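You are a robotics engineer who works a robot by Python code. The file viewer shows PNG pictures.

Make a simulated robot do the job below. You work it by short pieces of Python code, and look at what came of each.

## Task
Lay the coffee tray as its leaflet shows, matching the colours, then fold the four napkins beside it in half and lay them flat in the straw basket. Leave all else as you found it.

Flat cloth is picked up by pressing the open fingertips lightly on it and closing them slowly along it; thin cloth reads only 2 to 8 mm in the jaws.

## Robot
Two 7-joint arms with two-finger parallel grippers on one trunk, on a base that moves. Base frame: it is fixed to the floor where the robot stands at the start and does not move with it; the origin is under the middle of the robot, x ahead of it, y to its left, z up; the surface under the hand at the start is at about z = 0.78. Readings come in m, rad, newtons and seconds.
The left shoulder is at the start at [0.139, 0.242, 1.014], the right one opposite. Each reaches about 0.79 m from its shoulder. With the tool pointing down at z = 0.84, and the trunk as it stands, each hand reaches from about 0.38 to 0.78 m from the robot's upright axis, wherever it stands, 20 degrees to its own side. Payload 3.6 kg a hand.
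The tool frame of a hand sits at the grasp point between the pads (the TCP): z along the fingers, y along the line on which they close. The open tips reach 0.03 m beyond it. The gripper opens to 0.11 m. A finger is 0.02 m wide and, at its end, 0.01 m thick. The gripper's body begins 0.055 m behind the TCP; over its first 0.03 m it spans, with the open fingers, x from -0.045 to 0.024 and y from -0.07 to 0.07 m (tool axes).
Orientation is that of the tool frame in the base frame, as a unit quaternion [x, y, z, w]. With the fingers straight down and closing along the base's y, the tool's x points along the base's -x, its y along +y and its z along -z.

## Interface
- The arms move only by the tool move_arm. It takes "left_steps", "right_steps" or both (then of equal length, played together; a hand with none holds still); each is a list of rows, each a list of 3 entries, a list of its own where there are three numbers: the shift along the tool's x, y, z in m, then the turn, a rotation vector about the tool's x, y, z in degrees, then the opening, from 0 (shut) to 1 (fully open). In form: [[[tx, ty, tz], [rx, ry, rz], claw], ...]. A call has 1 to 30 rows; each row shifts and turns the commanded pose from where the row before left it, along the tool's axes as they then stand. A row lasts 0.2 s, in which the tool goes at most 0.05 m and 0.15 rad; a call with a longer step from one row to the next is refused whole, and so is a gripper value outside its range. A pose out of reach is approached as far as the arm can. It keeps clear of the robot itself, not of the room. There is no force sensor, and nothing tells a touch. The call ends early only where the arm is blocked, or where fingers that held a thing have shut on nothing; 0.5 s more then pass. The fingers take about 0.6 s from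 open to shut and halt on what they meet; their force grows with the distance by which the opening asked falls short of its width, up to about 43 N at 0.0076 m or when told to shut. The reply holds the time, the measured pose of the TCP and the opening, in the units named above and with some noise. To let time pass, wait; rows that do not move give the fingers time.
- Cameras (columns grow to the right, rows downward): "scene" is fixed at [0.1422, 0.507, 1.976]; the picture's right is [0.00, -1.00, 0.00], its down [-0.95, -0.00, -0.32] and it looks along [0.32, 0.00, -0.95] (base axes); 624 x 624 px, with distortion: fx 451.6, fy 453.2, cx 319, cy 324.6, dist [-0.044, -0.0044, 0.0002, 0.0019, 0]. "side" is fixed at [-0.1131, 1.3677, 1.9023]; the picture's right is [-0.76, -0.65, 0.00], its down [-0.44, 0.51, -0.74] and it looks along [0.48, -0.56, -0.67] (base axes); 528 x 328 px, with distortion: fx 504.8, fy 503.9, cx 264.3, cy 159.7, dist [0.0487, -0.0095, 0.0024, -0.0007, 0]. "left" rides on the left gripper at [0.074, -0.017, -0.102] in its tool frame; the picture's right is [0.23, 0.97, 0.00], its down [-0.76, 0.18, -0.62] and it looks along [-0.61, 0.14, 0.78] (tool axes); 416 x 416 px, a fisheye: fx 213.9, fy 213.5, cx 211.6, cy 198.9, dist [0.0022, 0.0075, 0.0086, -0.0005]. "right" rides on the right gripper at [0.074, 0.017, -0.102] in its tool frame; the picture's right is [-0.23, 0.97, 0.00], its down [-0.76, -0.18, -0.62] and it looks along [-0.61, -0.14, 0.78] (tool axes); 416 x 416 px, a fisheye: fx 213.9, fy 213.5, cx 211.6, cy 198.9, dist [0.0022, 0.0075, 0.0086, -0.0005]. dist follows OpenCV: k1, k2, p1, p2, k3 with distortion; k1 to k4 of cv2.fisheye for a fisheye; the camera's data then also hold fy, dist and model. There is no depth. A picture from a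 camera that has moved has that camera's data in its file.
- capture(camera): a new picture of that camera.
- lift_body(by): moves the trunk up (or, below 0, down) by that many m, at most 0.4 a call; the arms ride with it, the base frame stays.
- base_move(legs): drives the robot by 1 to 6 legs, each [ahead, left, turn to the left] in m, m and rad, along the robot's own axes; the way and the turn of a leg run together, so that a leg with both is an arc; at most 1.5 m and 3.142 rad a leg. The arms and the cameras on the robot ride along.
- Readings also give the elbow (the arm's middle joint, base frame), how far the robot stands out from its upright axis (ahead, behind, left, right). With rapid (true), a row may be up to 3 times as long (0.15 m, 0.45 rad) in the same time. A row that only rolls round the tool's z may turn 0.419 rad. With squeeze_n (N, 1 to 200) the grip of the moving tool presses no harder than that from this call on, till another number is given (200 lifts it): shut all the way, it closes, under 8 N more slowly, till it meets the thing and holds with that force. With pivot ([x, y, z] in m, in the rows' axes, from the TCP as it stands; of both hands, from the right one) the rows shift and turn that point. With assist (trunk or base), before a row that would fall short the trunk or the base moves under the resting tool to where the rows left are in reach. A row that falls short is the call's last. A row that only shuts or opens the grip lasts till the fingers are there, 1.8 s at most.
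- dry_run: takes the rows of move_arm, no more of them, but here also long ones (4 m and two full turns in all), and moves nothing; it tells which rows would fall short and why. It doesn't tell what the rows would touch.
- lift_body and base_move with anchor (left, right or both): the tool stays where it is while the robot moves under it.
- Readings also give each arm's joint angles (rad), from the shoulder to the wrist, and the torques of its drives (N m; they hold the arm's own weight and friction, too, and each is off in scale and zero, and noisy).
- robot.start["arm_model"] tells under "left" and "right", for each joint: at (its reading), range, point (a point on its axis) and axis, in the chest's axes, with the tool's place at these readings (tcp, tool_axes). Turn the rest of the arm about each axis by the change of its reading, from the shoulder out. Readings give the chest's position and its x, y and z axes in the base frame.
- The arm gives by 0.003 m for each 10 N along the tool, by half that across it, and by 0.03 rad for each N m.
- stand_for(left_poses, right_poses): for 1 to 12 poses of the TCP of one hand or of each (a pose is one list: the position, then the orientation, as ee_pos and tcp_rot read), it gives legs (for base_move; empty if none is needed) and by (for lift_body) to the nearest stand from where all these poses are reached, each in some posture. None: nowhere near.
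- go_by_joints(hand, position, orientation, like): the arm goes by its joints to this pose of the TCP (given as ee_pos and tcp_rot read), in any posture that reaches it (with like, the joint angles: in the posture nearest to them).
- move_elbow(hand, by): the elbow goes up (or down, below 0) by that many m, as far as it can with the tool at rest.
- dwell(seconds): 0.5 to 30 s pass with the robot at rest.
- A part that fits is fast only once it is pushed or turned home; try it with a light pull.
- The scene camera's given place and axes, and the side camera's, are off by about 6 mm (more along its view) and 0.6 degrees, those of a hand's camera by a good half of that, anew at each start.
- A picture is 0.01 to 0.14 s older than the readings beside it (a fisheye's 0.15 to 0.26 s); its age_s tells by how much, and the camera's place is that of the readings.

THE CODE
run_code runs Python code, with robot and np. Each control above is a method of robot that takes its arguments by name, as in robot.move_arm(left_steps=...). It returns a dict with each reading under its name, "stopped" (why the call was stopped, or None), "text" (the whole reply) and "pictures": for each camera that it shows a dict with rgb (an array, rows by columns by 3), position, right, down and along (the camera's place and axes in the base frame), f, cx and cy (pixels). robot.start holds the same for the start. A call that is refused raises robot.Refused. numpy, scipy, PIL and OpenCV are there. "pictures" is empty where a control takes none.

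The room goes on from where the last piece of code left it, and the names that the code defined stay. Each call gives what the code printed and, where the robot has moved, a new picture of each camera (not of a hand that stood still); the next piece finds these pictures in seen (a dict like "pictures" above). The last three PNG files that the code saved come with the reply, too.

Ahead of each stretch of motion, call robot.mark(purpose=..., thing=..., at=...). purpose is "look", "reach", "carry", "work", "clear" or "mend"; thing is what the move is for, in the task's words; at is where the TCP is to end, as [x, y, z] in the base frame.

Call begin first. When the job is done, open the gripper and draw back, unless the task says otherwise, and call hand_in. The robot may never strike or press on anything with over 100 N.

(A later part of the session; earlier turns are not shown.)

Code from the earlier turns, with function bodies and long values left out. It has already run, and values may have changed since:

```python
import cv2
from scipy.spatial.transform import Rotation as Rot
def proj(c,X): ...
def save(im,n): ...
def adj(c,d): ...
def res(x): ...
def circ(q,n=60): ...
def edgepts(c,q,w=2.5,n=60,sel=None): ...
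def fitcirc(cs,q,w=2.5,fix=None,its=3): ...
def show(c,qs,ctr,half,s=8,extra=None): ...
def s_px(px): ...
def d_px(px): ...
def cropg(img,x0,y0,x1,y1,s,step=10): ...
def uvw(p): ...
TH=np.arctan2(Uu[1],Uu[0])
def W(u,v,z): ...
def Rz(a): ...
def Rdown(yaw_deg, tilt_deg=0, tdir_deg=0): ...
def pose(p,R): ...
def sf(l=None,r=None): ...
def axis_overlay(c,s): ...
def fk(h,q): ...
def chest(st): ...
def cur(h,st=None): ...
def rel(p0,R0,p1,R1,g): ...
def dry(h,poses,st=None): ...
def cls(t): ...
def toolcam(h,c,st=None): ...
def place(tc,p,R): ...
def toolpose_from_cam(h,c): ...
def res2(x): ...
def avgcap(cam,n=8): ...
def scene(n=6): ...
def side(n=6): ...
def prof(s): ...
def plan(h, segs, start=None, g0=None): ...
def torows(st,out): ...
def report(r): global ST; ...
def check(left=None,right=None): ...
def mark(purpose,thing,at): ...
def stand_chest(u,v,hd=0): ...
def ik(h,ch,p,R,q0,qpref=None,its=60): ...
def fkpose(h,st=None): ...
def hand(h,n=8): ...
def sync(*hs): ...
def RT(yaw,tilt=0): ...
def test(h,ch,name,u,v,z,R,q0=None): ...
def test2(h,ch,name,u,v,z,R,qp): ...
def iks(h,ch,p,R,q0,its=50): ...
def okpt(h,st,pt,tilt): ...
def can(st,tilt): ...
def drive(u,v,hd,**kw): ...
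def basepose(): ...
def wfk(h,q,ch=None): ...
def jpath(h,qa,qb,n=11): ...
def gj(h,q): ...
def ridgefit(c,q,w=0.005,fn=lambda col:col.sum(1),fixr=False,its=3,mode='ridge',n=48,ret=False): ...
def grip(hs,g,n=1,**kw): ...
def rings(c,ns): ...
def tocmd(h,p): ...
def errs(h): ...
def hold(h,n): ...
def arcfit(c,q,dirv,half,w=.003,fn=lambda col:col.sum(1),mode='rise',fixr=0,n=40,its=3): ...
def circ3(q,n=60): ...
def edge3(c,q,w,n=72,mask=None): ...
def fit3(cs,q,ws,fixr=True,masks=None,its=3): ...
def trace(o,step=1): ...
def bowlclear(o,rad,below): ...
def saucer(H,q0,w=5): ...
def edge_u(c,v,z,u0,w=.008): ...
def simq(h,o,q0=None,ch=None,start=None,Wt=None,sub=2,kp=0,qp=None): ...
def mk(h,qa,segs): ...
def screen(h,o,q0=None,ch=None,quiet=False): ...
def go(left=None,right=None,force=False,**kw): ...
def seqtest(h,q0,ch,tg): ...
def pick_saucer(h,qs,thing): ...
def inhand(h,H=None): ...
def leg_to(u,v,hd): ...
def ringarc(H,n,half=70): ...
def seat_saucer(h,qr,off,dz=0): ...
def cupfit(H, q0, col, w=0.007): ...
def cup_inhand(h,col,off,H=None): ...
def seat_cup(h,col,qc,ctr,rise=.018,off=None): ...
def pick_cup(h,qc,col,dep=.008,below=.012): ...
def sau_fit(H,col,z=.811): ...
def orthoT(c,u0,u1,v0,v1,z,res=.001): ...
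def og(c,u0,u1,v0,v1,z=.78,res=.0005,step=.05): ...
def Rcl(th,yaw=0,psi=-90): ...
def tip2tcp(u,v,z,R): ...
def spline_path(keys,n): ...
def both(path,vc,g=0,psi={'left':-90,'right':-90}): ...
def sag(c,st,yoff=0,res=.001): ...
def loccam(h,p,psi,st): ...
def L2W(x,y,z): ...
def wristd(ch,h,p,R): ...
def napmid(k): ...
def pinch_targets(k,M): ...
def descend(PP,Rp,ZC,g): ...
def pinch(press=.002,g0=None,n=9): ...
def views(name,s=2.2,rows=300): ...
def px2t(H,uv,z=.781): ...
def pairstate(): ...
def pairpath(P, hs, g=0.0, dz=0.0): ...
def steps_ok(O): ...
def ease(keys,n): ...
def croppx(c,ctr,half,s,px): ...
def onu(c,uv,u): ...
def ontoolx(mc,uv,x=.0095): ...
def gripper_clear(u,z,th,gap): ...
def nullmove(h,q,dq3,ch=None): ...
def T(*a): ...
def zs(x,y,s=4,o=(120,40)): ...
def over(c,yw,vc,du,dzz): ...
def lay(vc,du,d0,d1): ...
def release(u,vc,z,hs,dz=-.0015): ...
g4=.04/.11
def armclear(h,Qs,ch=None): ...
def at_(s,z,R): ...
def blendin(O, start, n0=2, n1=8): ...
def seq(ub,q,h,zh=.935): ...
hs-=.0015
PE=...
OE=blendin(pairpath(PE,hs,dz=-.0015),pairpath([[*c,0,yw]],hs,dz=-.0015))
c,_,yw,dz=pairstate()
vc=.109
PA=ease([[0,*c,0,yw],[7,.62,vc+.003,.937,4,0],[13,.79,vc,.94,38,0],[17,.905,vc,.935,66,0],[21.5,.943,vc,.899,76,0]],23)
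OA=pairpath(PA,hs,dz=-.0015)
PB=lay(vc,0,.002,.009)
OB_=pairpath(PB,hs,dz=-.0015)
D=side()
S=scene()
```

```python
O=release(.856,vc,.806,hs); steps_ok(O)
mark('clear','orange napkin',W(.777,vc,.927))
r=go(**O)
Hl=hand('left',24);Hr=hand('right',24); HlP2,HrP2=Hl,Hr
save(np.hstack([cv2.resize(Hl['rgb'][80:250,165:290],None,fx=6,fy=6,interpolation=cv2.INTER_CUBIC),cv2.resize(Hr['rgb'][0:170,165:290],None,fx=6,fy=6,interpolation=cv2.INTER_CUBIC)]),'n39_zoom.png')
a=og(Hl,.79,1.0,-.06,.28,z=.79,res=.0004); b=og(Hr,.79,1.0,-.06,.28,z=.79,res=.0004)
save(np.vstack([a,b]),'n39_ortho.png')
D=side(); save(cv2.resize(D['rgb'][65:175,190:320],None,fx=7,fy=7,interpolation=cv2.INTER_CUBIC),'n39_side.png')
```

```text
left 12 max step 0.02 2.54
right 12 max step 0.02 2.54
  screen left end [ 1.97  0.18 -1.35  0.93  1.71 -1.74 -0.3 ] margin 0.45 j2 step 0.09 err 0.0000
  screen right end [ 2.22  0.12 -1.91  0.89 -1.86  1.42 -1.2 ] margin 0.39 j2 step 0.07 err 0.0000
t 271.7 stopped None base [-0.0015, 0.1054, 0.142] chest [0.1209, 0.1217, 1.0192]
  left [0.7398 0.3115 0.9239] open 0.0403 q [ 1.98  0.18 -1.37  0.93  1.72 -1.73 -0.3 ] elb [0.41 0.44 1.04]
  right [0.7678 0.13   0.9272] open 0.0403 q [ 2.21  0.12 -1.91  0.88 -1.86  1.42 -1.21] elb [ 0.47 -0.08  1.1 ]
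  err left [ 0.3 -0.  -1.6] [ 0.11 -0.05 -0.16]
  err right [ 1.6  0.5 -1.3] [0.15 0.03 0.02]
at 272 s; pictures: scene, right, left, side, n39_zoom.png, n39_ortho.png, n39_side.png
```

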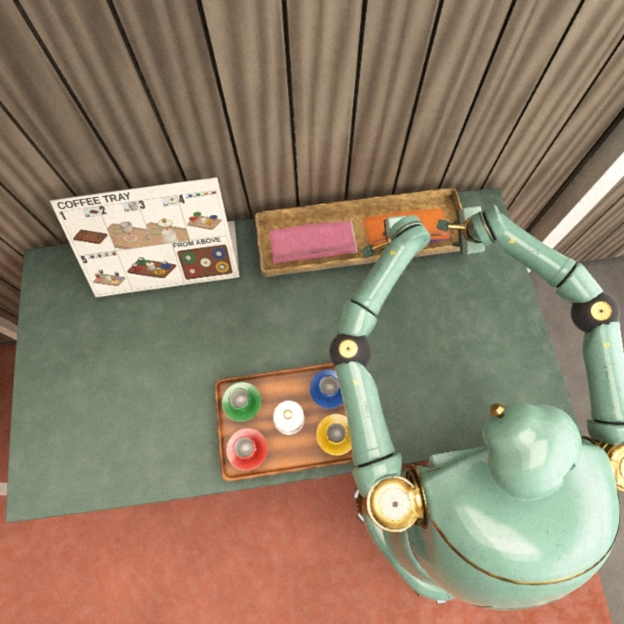

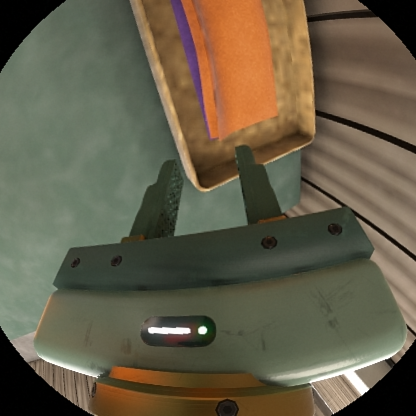

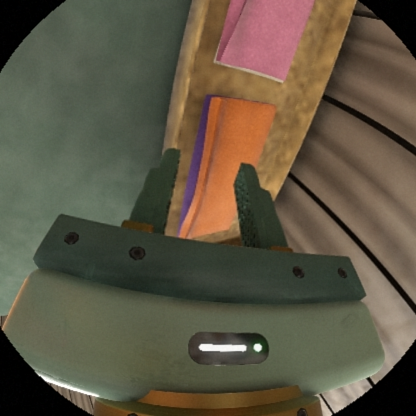

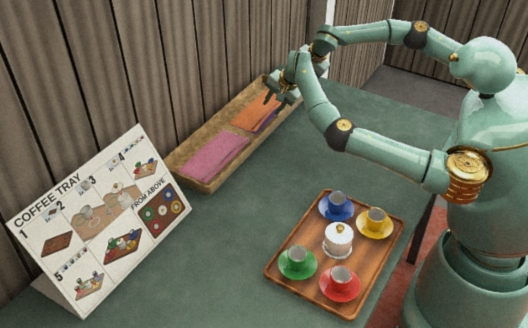

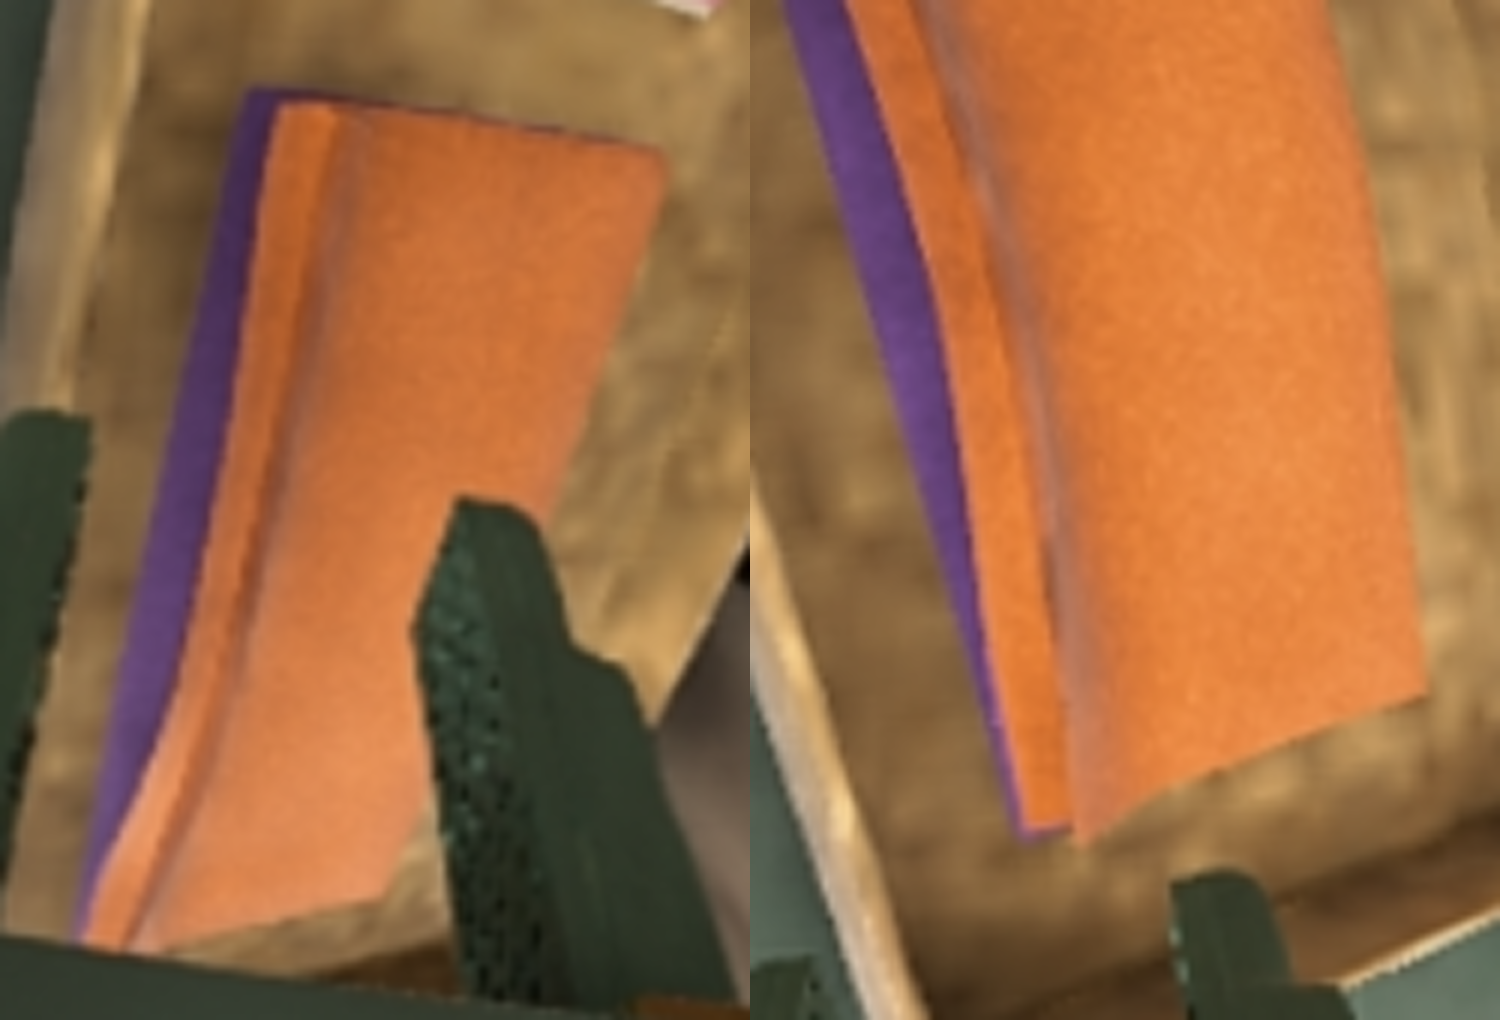

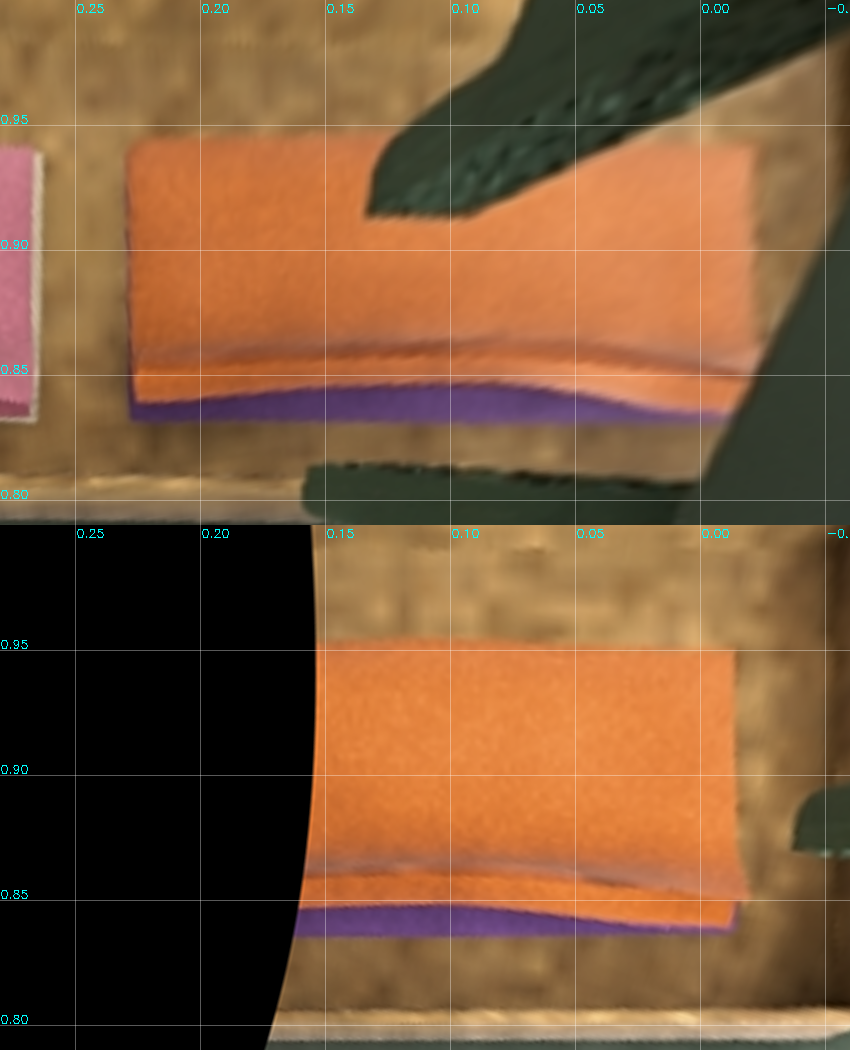

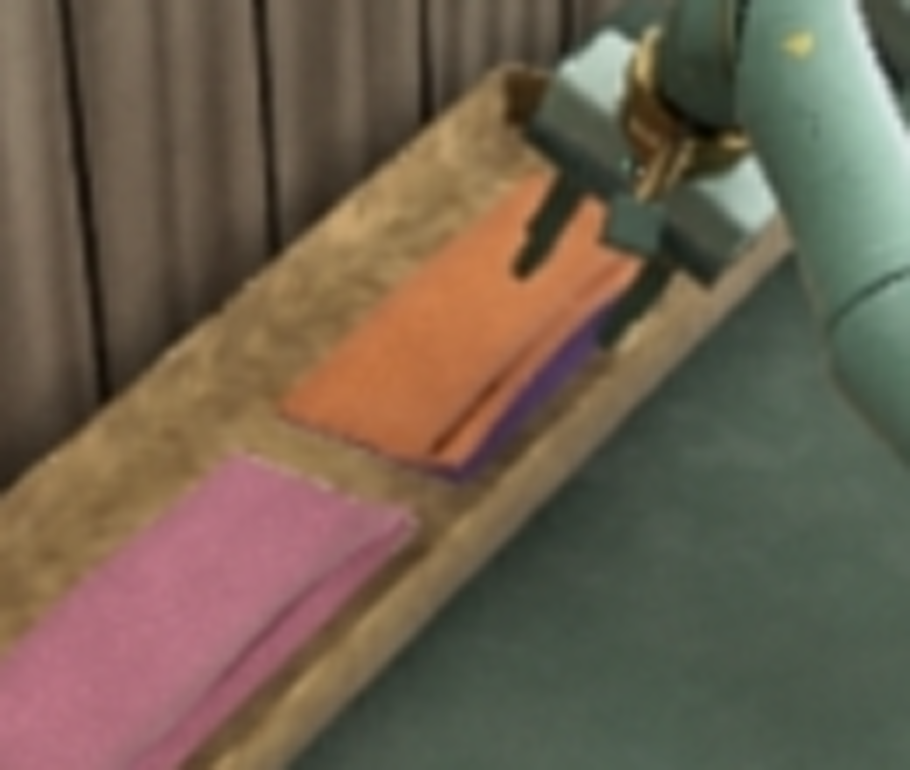

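```python
ims=[og(H,.82,.885,-.03,.25,z=.787,res=.0002,step=.02) for H in(HrP2,HlP2)]
save(np.vstack(ims),'n40_o.png')
for H in(HrP2,HlP2): print(uvw(H['position']),H['position'][2])
def prof_u(H,v,z=.787,us=np.arange(.82,.885,.0001)):
    out=0
    for dv in(-.002,-.001,0,.001,.002):
        P=np.array([W(u,v+dv,z) for u in us]); uv=proj(H,P).astype(np.float32)
        out=out+cv2.remap(H['rgb'].astype(np.float32),uv[None,:,0],uv[None,:,1],cv2.INTER_CUBIC)[0]
    return us,out/5
def edges(H,v):
    us,c=prof_u(H,v); k=c[:,2]-c[:,1]  # blue minus green: high on purple
    i=np.argmax(k[us<.85]); lo=k[:30].mean(); hi=k[i]
    a=np.where(k[:i]<(lo+hi)/2)[0][-1]; lo2=k[min(i+130,len(k)-1)]; b=i+np.where(k[i:]<(lo2+hi)/2)[0][0]
    return us[a],us[b]
for v in(.15,.13,.11,.09,.07,.05):
    best=None
    for h in np.arange(0,.035,.0005):
        U=[]
        for H in(HrP2,HlP2):
            cu,cv_=uvw(H['position']); Hh=H['position'][2]-.787; s=Hh/(Hh-h)
            vv=cv_+(v-cv_)*s
            if H is HrP2 and vv>.158: vv=.158
            a,b=edges(H,vv); U.append(cu+(b-cu)/s-a)
        if best is None or abs(U[0]-U[1])<best[0]: best=(abs(U[0]-U[1]),h,U[0])
    print(v,np.round(best,4))
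```

```text
[0.7506 0.0881] 1.0282156932734492
[0.72   0.2734] 1.006074844970262
0.15 [0.    0.013 0.007]
0.13 [0.     0.0135 0.0074]
0.11 [0.     0.017  0.0064]
0.09 [0.     0.017  0.0058]
0.07 [0.     0.018  0.0034]
0.05 [0.0001 0.0165 0.0012]
at 272 s; pictures: n40_o.png
```

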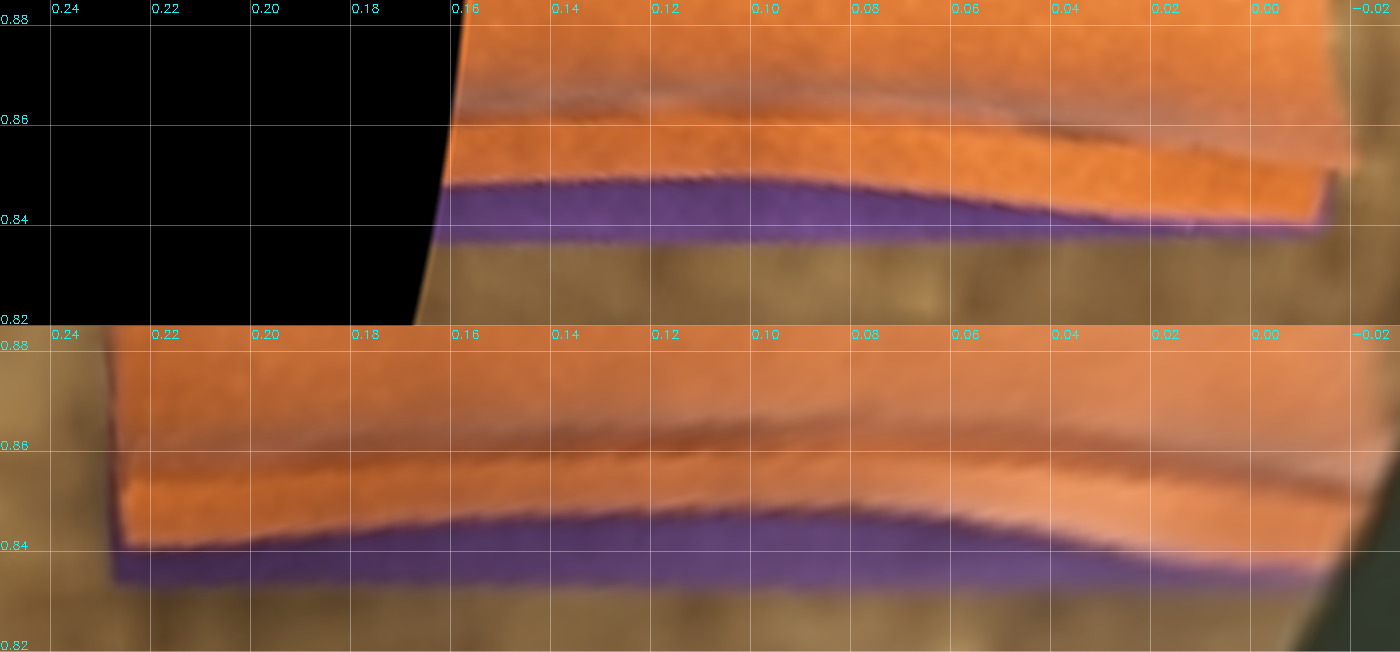

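```python
def patpose(u,v,z,th,lean,s):
    R=Rcl(th,0); R=R@Rot.from_rotvec([0,np.radians(lean)*s,0]).as_matrix()
    return W(u,v,z)-R[:,2]*.03,R
p_,R_=patpose(.85,.15,.8,34,-20,1); print('left axis in table frame',uvw(R_[:,2]),R_[2,2])
def boxpts(x0,x1,y0,y1,z0,z1,d=.004):
    g=[np.linspace(a,b,max(2,int((b-a)/d)+1)) for a,b in((x0,x1),(y0,y1),(z0,z1))]; P=np.stack(np.meshgrid(*g),-1).reshape(-1,3)
    on=(np.isclose(P,[x0,y0,z0])|np.isclose(P,[x1,y1,z1])).any(1); return P[on]
def handpts(h,gap):
    a=gap/2; cy=-.017 if h=='left' else .017
    return np.vstack([boxpts(-.01,.01,-a-.009,a+.009,0,.03,.002),boxpts(-.012,.012,-a-.0145,a+.0145,-.055,0,.003),boxpts(-.045,.024,-.07,.07,-.085,-.055),boxpts(-.045,.045,-.05,.05,-.2,-.085,.008),boxpts(.052,.097,cy-.023,cy+.023,-.13,-.085)])
from scipy.spatial import cKDTree
def clear3(O):
    res=[]
    for i in range(len(O['left'])):
        Pw={}
        for h in O:
            p,R,g=O[h][i]; X=p+handpts(h,g*.11)@R.T; Pw[h]=np.c_[X[:,:2]@Rz(TH)[:2,:2],X[:,2]]
        A=np.vstack(list(Pw.values())); dw=np.hypot(np.maximum(0,np.maximum(A[:,0]-.805,.795-A[:,0])),np.maximum(0,A[:,2]-.819)).min()
        res.append((round(dw,4),round(Pw['left'][:,2].min(),4),round(Pw['right'][:,2].min(),4),round(cKDTree(Pw['left']).query(Pw['right'])[0].min(),3)))
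    return np.array(res)
def patpath(K,vc,dz=-.0015):
    O={}
    for h,s in(('left',1),('right',-1)):
        O[h]=[(*patpose(u,vc+s*hs_,z+s*dz,th,-ln,s),g) for u,z,th,ln,hs_,g in K]
    return O
K1=ease([[0,.79,.90,26,0,hs,g4],[5,.858,.855,38,16,.055,0],[7.5,.872,.828,40,20,.046,0],[10,.864,.813,37,20,.045,0],[13,.851,.803,34,20,.045,0]],13)
K1[:,5]=[.03/.11,.016/.11]+[0]*11
O1=patpath(K1,.109); steps_ok(O1); print(np.c_[K1[:,:2].round(3),clear3(O1)])
for h in O1: screen(h,O1[h])
print(check(**O1))
```

```text
left axis in table frame [ 0.5255 -0.342 ] -0.7790404892842346
left 13 max step 0.0223 5.36
right 13 max step 0.0223 5.36
[[0.796  0.897  0.0684 0.8843 0.8873 0.041 ]
 [0.81   0.889  0.0593 0.8783 0.8813 0.04  ]
 [0.829  0.878  0.054  0.8703 0.8733 0.039 ]
 [0.846  0.866  0.052  0.8574 0.8604 0.039 ]
 [0.858  0.855  0.0525 0.8458 0.8488 0.04  ]
 [0.866  0.844  0.0426 0.8342 0.8372 0.041 ]
 [0.871  0.832  0.0275 0.8226 0.8256 0.042 ]
 [0.871  0.824  0.0208 0.8144 0.8174 0.041 ]
 [0.868  0.818  0.0194 0.8082 0.8112 0.04  ]
 [0.864  0.813  0.0194 0.8034 0.8064 0.04  ]
 [0.859  0.808  0.0198 0.799  0.802  0.04  ]
 [0.854  0.805  0.0165 0.7952 0.7982 0.04  ]
 [0.851  0.803  0.0139 0.7936 0.7966 0.04  ]]
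  screen left end [ 1.75  0.06 -1.22  0.56  1.58 -1.1  -0.94] margin 0.43 j2 step 0.15 err 0.0000
  screen right end [ 1.87  0.03 -1.64  0.52 -1.71  0.96 -1.48] margin 0.39 j2 step 0.12 err 0.0000
every row is in reach
at 272 s; pictures: scene, side
```

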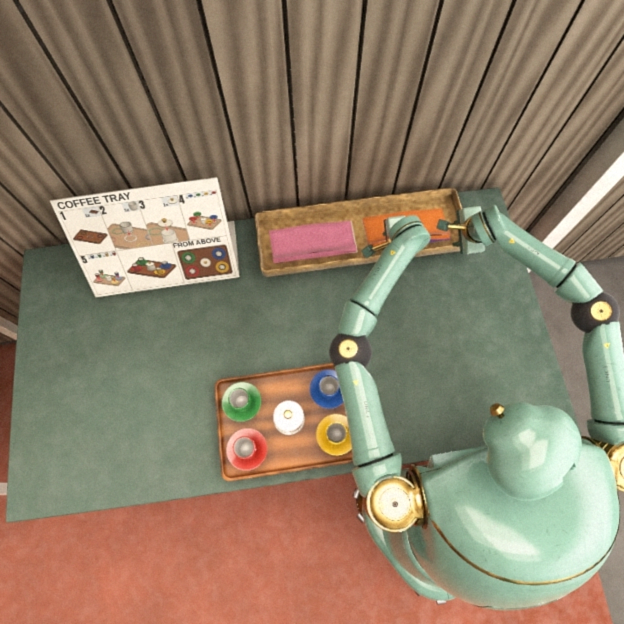

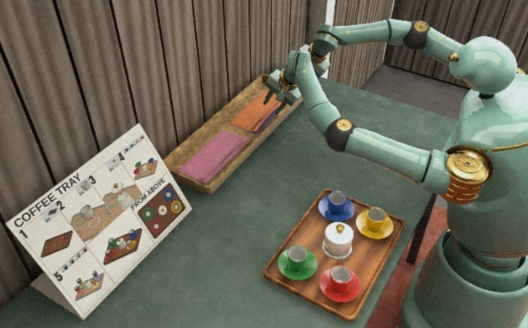

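```python
K1=ease([[0,.79,.90,26,0,hs,g4],[5,.856,.858,38,16,.055,0],[8,.871,.832,40,20,.046,0]],8); K1[:,5]=[.03/.11,.016/.11]+[0]*6
O1=patpath(K1,.107); steps_ok(O1); print(clear3(O1).min(0))
mark('reach','orange napkin',W(.853,.107,.853))
r=go(**O1)
Hl=hand('left',24);Hr=hand('right',24); HlP3,HrP3=Hl,Hr
save(np.hstack([cv2.resize(H['rgb'][:260,90:330],None,fx=3.6,fy=3.6,interpolation=cv2.INTER_CUBIC) for H in(Hl,Hr)]),'n41_z.png')
ims=[og(H,.82,.905,-.03,.25,z=.787,res=.0002,step=.02) for H in(Hr,Hl)]
save(np.vstack(ims),'n41_o.png')
for H in(Hr,Hl): print(uvw(H['position']),H['position'][2])
```

```text
left 8 max step 0.0216 5.43
right 8 max step 0.0216 5.43
[0.0268 0.8221 0.8251 0.039 ]
  screen left end [ 1.78  0.04 -1.22  0.53  1.54 -1.01 -1.  ] margin 0.44 j2 step 0.15 err 0.0000
  screen right end [ 1.89  0.03 -1.63  0.49 -1.72  0.88 -1.49] margin 0.43 j2 step 0.12 err 0.0000
t 273.9 stopped None base [-0.0015, 0.1054, 0.142] chest [0.1209, 0.1217, 1.0193]
  left [0.8207 0.2853 0.8506] open 0.0 q [ 1.78  0.04 -1.2   0.52  1.52 -1.02 -0.99] elb [0.41 0.39 0.98]
  right [0.8375 0.1745 0.8526] open 0.0 q [ 1.88  0.02 -1.62  0.48 -1.71  0.88 -1.49] elb [ 0.48 -0.05  1.  ]
  err left [ 0.5  0.1 -1.5] [0.05 0.19 0.22]
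  err right [ 1.   0.6 -2.5] [ 0.22 -0.   -0.09]
[0.7908 0.0834] 0.9585255640728717
[0.7978 0.2646] 0.8935042769093455
at 274 s; pictures: scene, right, left, side, n41_z.png, n41_o.png
```

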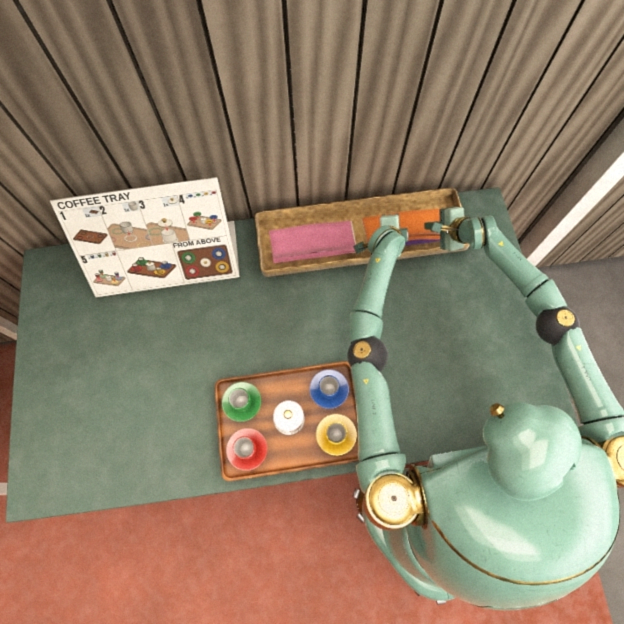

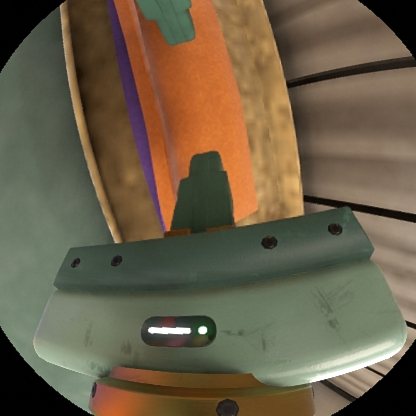

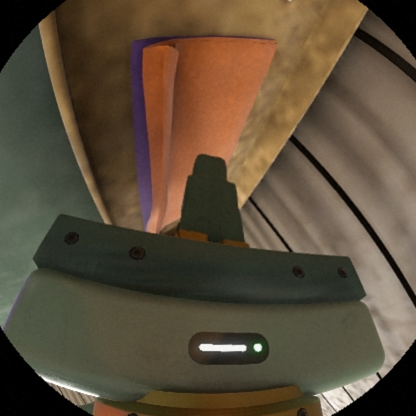

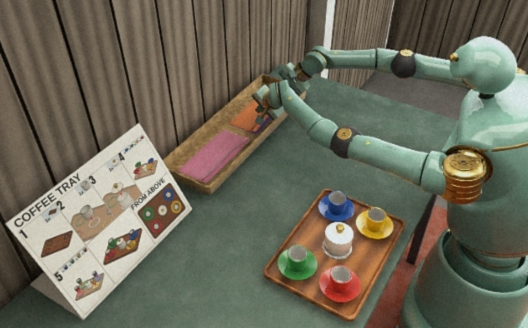

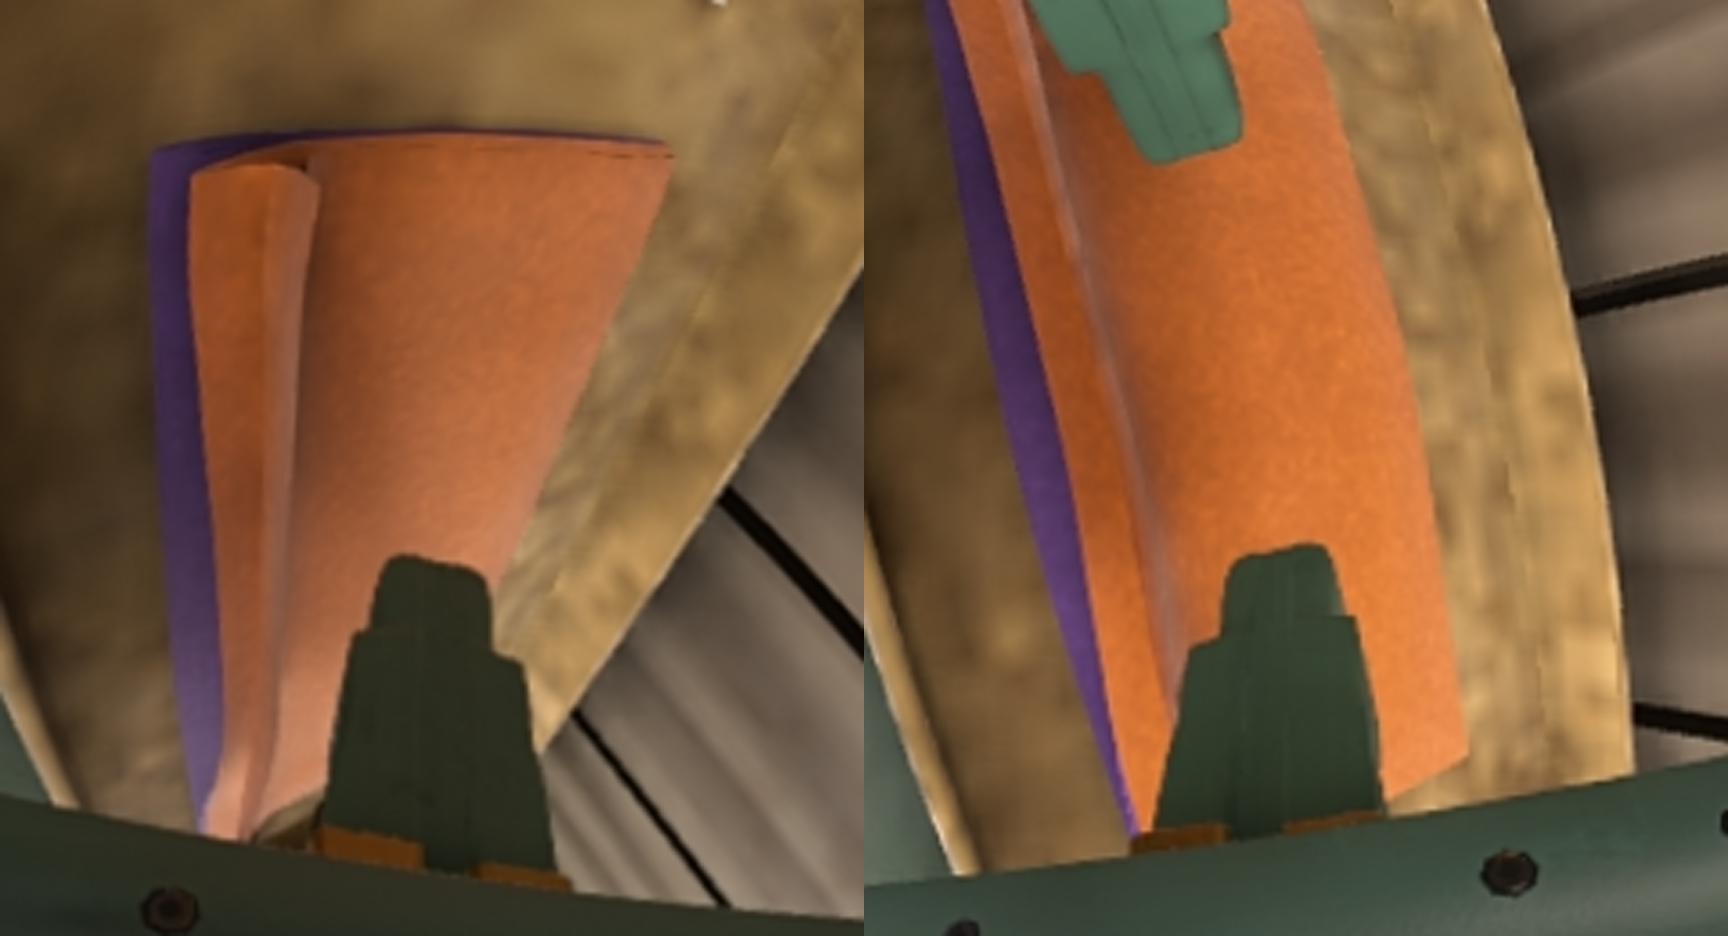

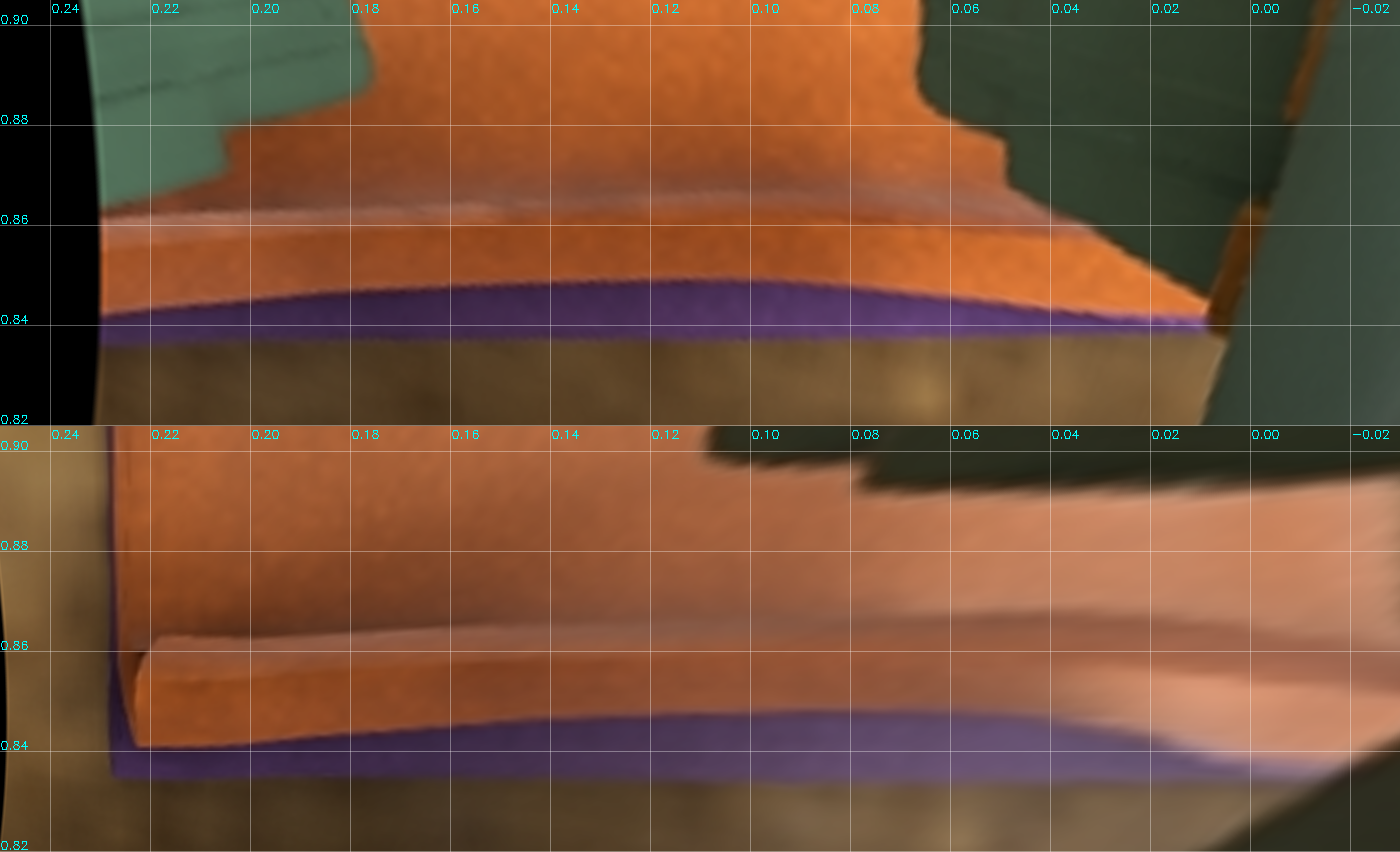

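```python
K2=ease([[0,.871,.832,40,20,.046,0],[3,.869,.816,39,20,.046,0],[6,.859,.807,36,20,.046,0],[9,.848,.802,34,20,.046,0]],9)
O2=patpath(K2,.107); steps_ok(O2); print(clear3(O2).min(0))
mark('work','orange napkin',W(.832,.107,.825))
r=go(**O2)
for h in O2: errs(h)
Hl=hand('left',24);Hr=hand('right',24)
save(np.hstack([cv2.resize(H['rgb'][:260,90:330],None,fx=3.6,fy=3.6,interpolation=cv2.INTER_CUBIC) for H in(Hl,Hr)]),'n42_z.png')
ims=[og(H,.81,.905,-.03,.25,z=.787,res=.0002,step=.02) for H in(Hr,Hl)]
save(np.vstack(ims),'n42_o.png')
for H in(Hr,Hl): print(uvw(H['position']),H['position'][2])
```

```text
left 9 max step 0.0068 1.16
right 9 max step 0.0068 1.16
[0.0108 0.7926 0.7956 0.042 ]
  screen left end [ 1.74  0.08 -1.21  0.61  1.55 -1.11 -0.91] margin 0.43 j2 step 0.04 err 0.0000
  screen right end [ 1.87  0.07 -1.65  0.59 -1.72  0.95 -1.43] margin 0.41 j2 step 0.04 err 0.0000
t 276.0 stopped None base [-0.0015, 0.1054, 0.142] chest [0.1209, 0.1215, 1.0193]
  left [0.8002 0.2819 0.8219] open 0.0 q [ 1.73  0.07 -1.2   0.61  1.53 -1.11 -0.9 ] elb [0.41 0.4  0.97]
  right [0.8175 0.171  0.8257] open 0.0 q [ 1.87  0.06 -1.65  0.58 -1.72  0.94 -1.44] elb [ 0.48 -0.06  1.  ]
  err left [ 0.4 -0.3 -2. ] [ 0.15 -0.05  0.21]
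  err right [ 1.4  0.1 -1.2] [ 0.17  0.06 -0.23]
left fk [0.7996 0.2808 0.8222] fk-cmd [-0.1 -1.4 -1.7] [ 0.17 -0.1   0.17] tq [21.4, 0.02, 4.65, 2.39, 0.01, 0.47, 0.01]
right fk [0.8174 0.1701 0.8271] fk-cmd [ 1.3 -0.8  0.2] [ 0.29 -0.04 -0.32] tq [19.02, 0.14, 4.35, -0.52, 0.24, -0.4, 0.22]
[0.7822 0.0817] 0.9381398024016883
[0.7814 0.2637] 0.869412053705096
at 276 s; pictures: scene, right, left, side, n42_z.png, n42_o.png
```

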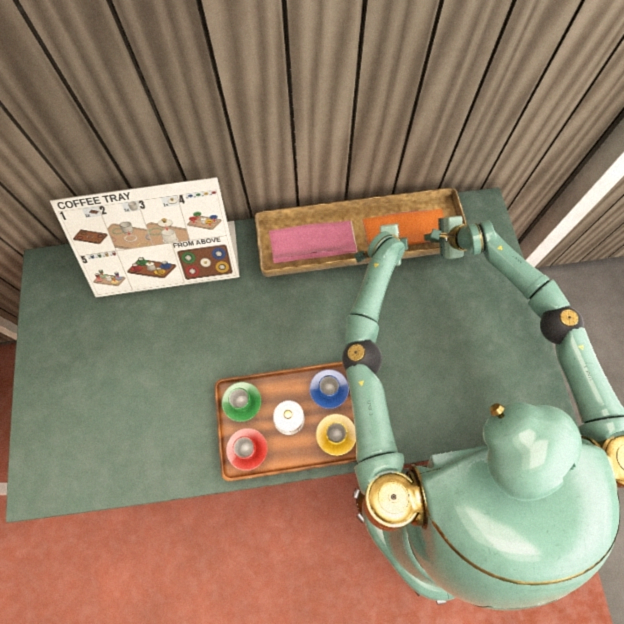

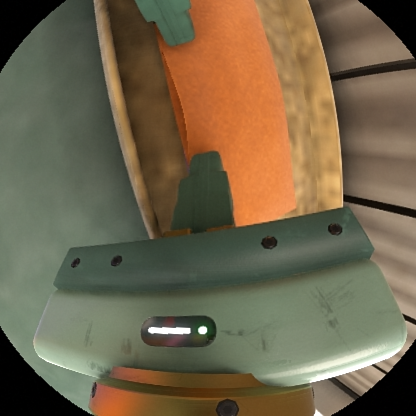

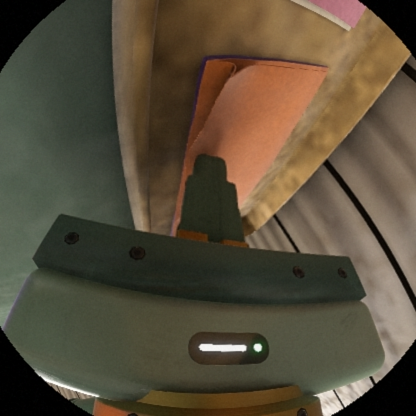

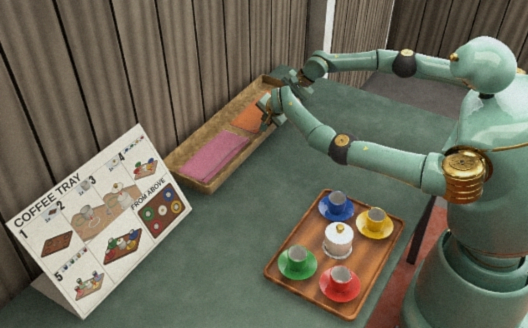

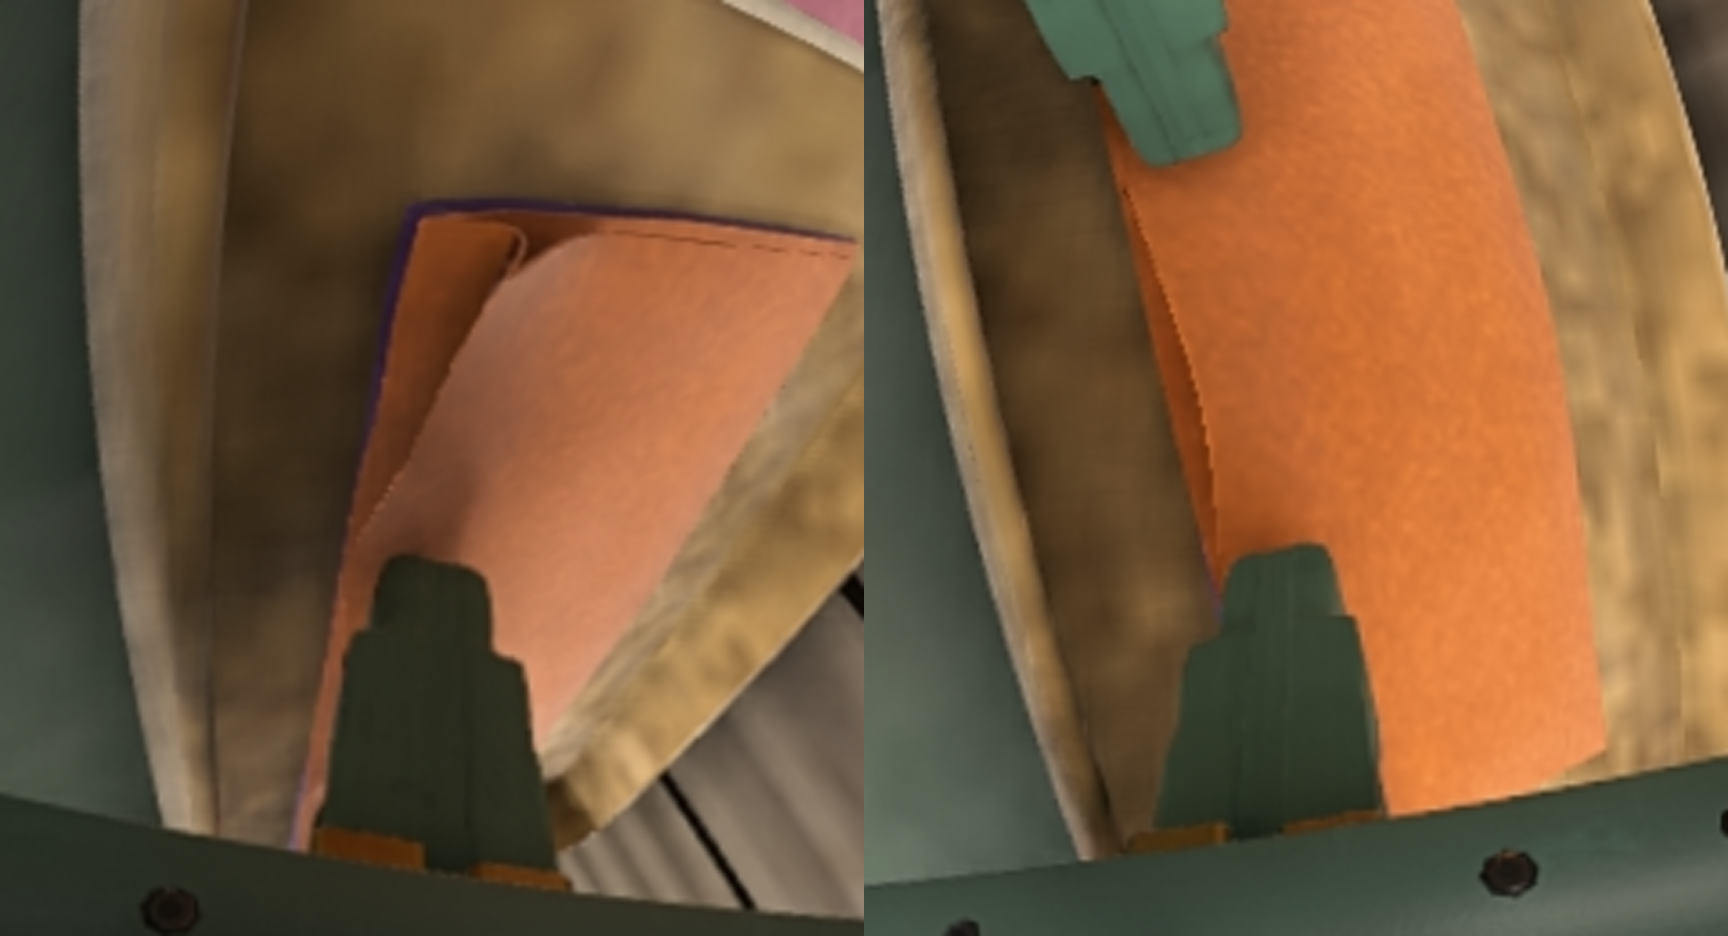

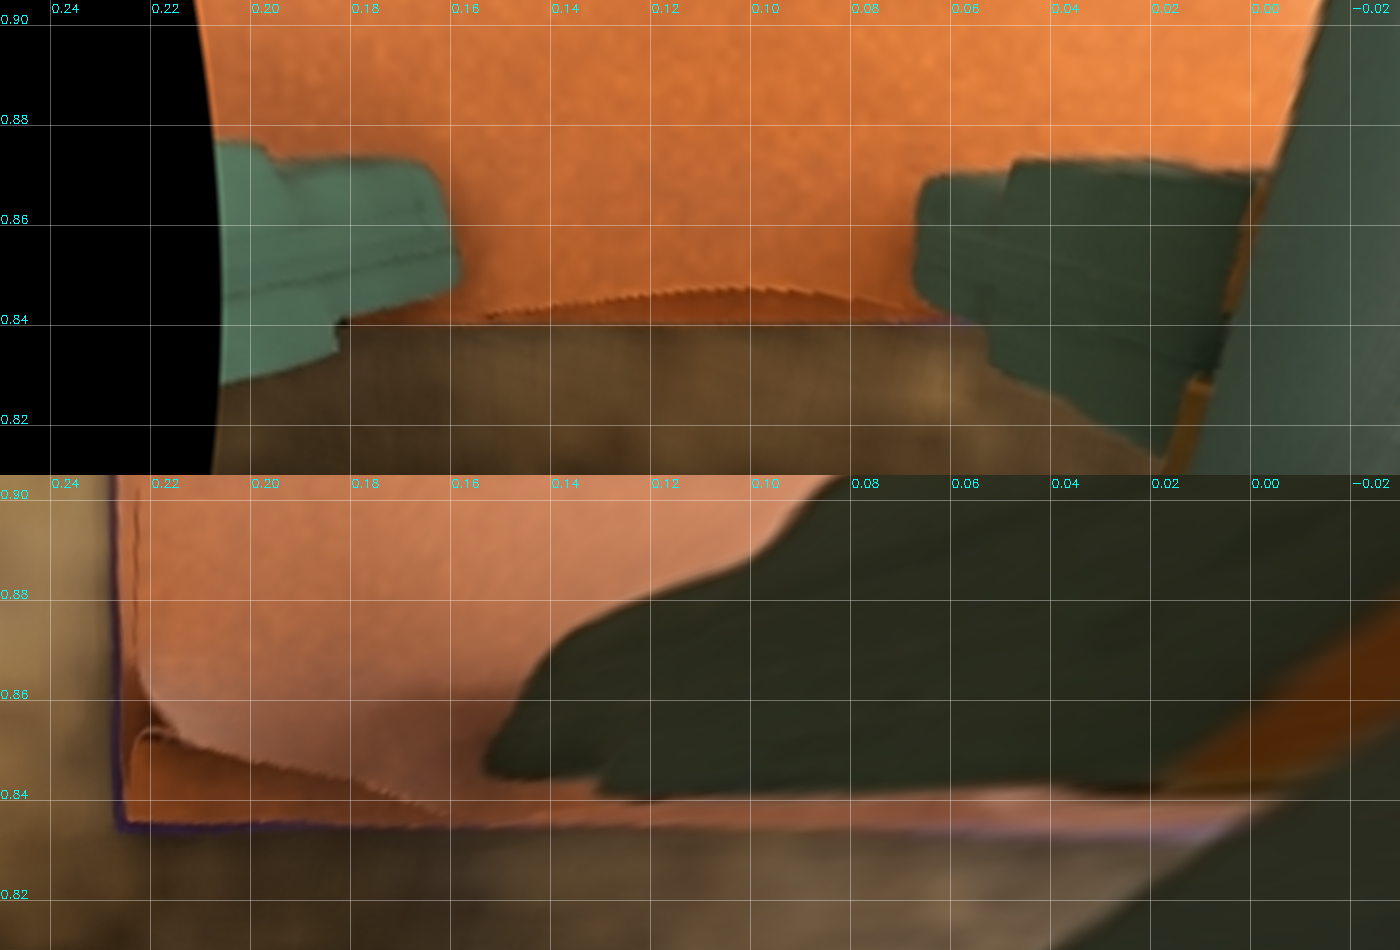

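```python
K3=ease([[0,.848,.802,34,20,.046,0],[2.5,.843,.822,34,19,.049,0],[8,.79,.90,26,0,hs,0]],8); K3[:,5]=[0,0,0,0,.02/.11,.04/.11,.06/.11,.08/.11]
O3=patpath(K3,.109); steps_ok(O3); print(clear3(O3).min(0))
mark('clear','orange napkin',W(.777,.109,.927))
r=go(**O3)
Hl=hand('left',24);Hr=hand('right',24); HlP4,HrP4=Hl,Hr
save(np.hstack([cv2.resize(Hl['rgb'][0:250,165:320],None,fx=4.5,fy=4.5,interpolation=cv2.INTER_CUBIC),cv2.resize(Hr['rgb'][0:250,145:300],None,fx=4.5,fy=4.5,interpolation=cv2.INTER_CUBIC)]),'n43_zoom.png')
ims=[og(H,.82,.97,-.03,.25,z=.787,res=.0002,step=.02) for H in(Hr,Hl)]
save(np.vstack(ims),'n43_o.png')
D=side(); save(cv2.resize(D['rgb'][65:200,155:320],None,fx=7,fy=7,interpolation=cv2.INTER_CUBIC),'n43_side.png')
```

```text
left 8 max step 0.0249 5.35
right 8 max step 0.0249 5.35
[0.0126 0.7973 0.8003 0.041 ]
  screen left end [ 1.96  0.17 -1.32  0.93  1.69 -1.76 -0.3 ] margin 0.49 j2 step 0.15 err 0.0000
  screen right end [ 2.22  0.12 -1.91  0.89 -1.87  1.42 -1.21] margin 0.47 j2 step 0.12 err 0.0000
t 278.8 stopped None base [-0.0015, 0.1054, 0.142] chest [0.1211, 0.1215, 1.0187]
  left [0.74   0.3112 0.9241] open 0.0798 q [ 1.97  0.18 -1.35  0.92  1.71 -1.74 -0.31] elb [0.41 0.43 1.04]
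  right [0.767  0.1297 0.9261] open 0.08 q [ 2.21  0.13 -1.91  0.89 -1.87  1.41 -1.2 ] elb [ 0.47 -0.08  1.1 ]
  err left [ 0.5 -0.3 -1.4] [-0.08  0.11 -0.12]
  err right [ 0.8  0.2 -2.4] [ 0.23 -0.05  0.04]
at 279 s; pictures: scene, right, left, side, n43_zoom.png, n43_o.png, n43_side.png
```

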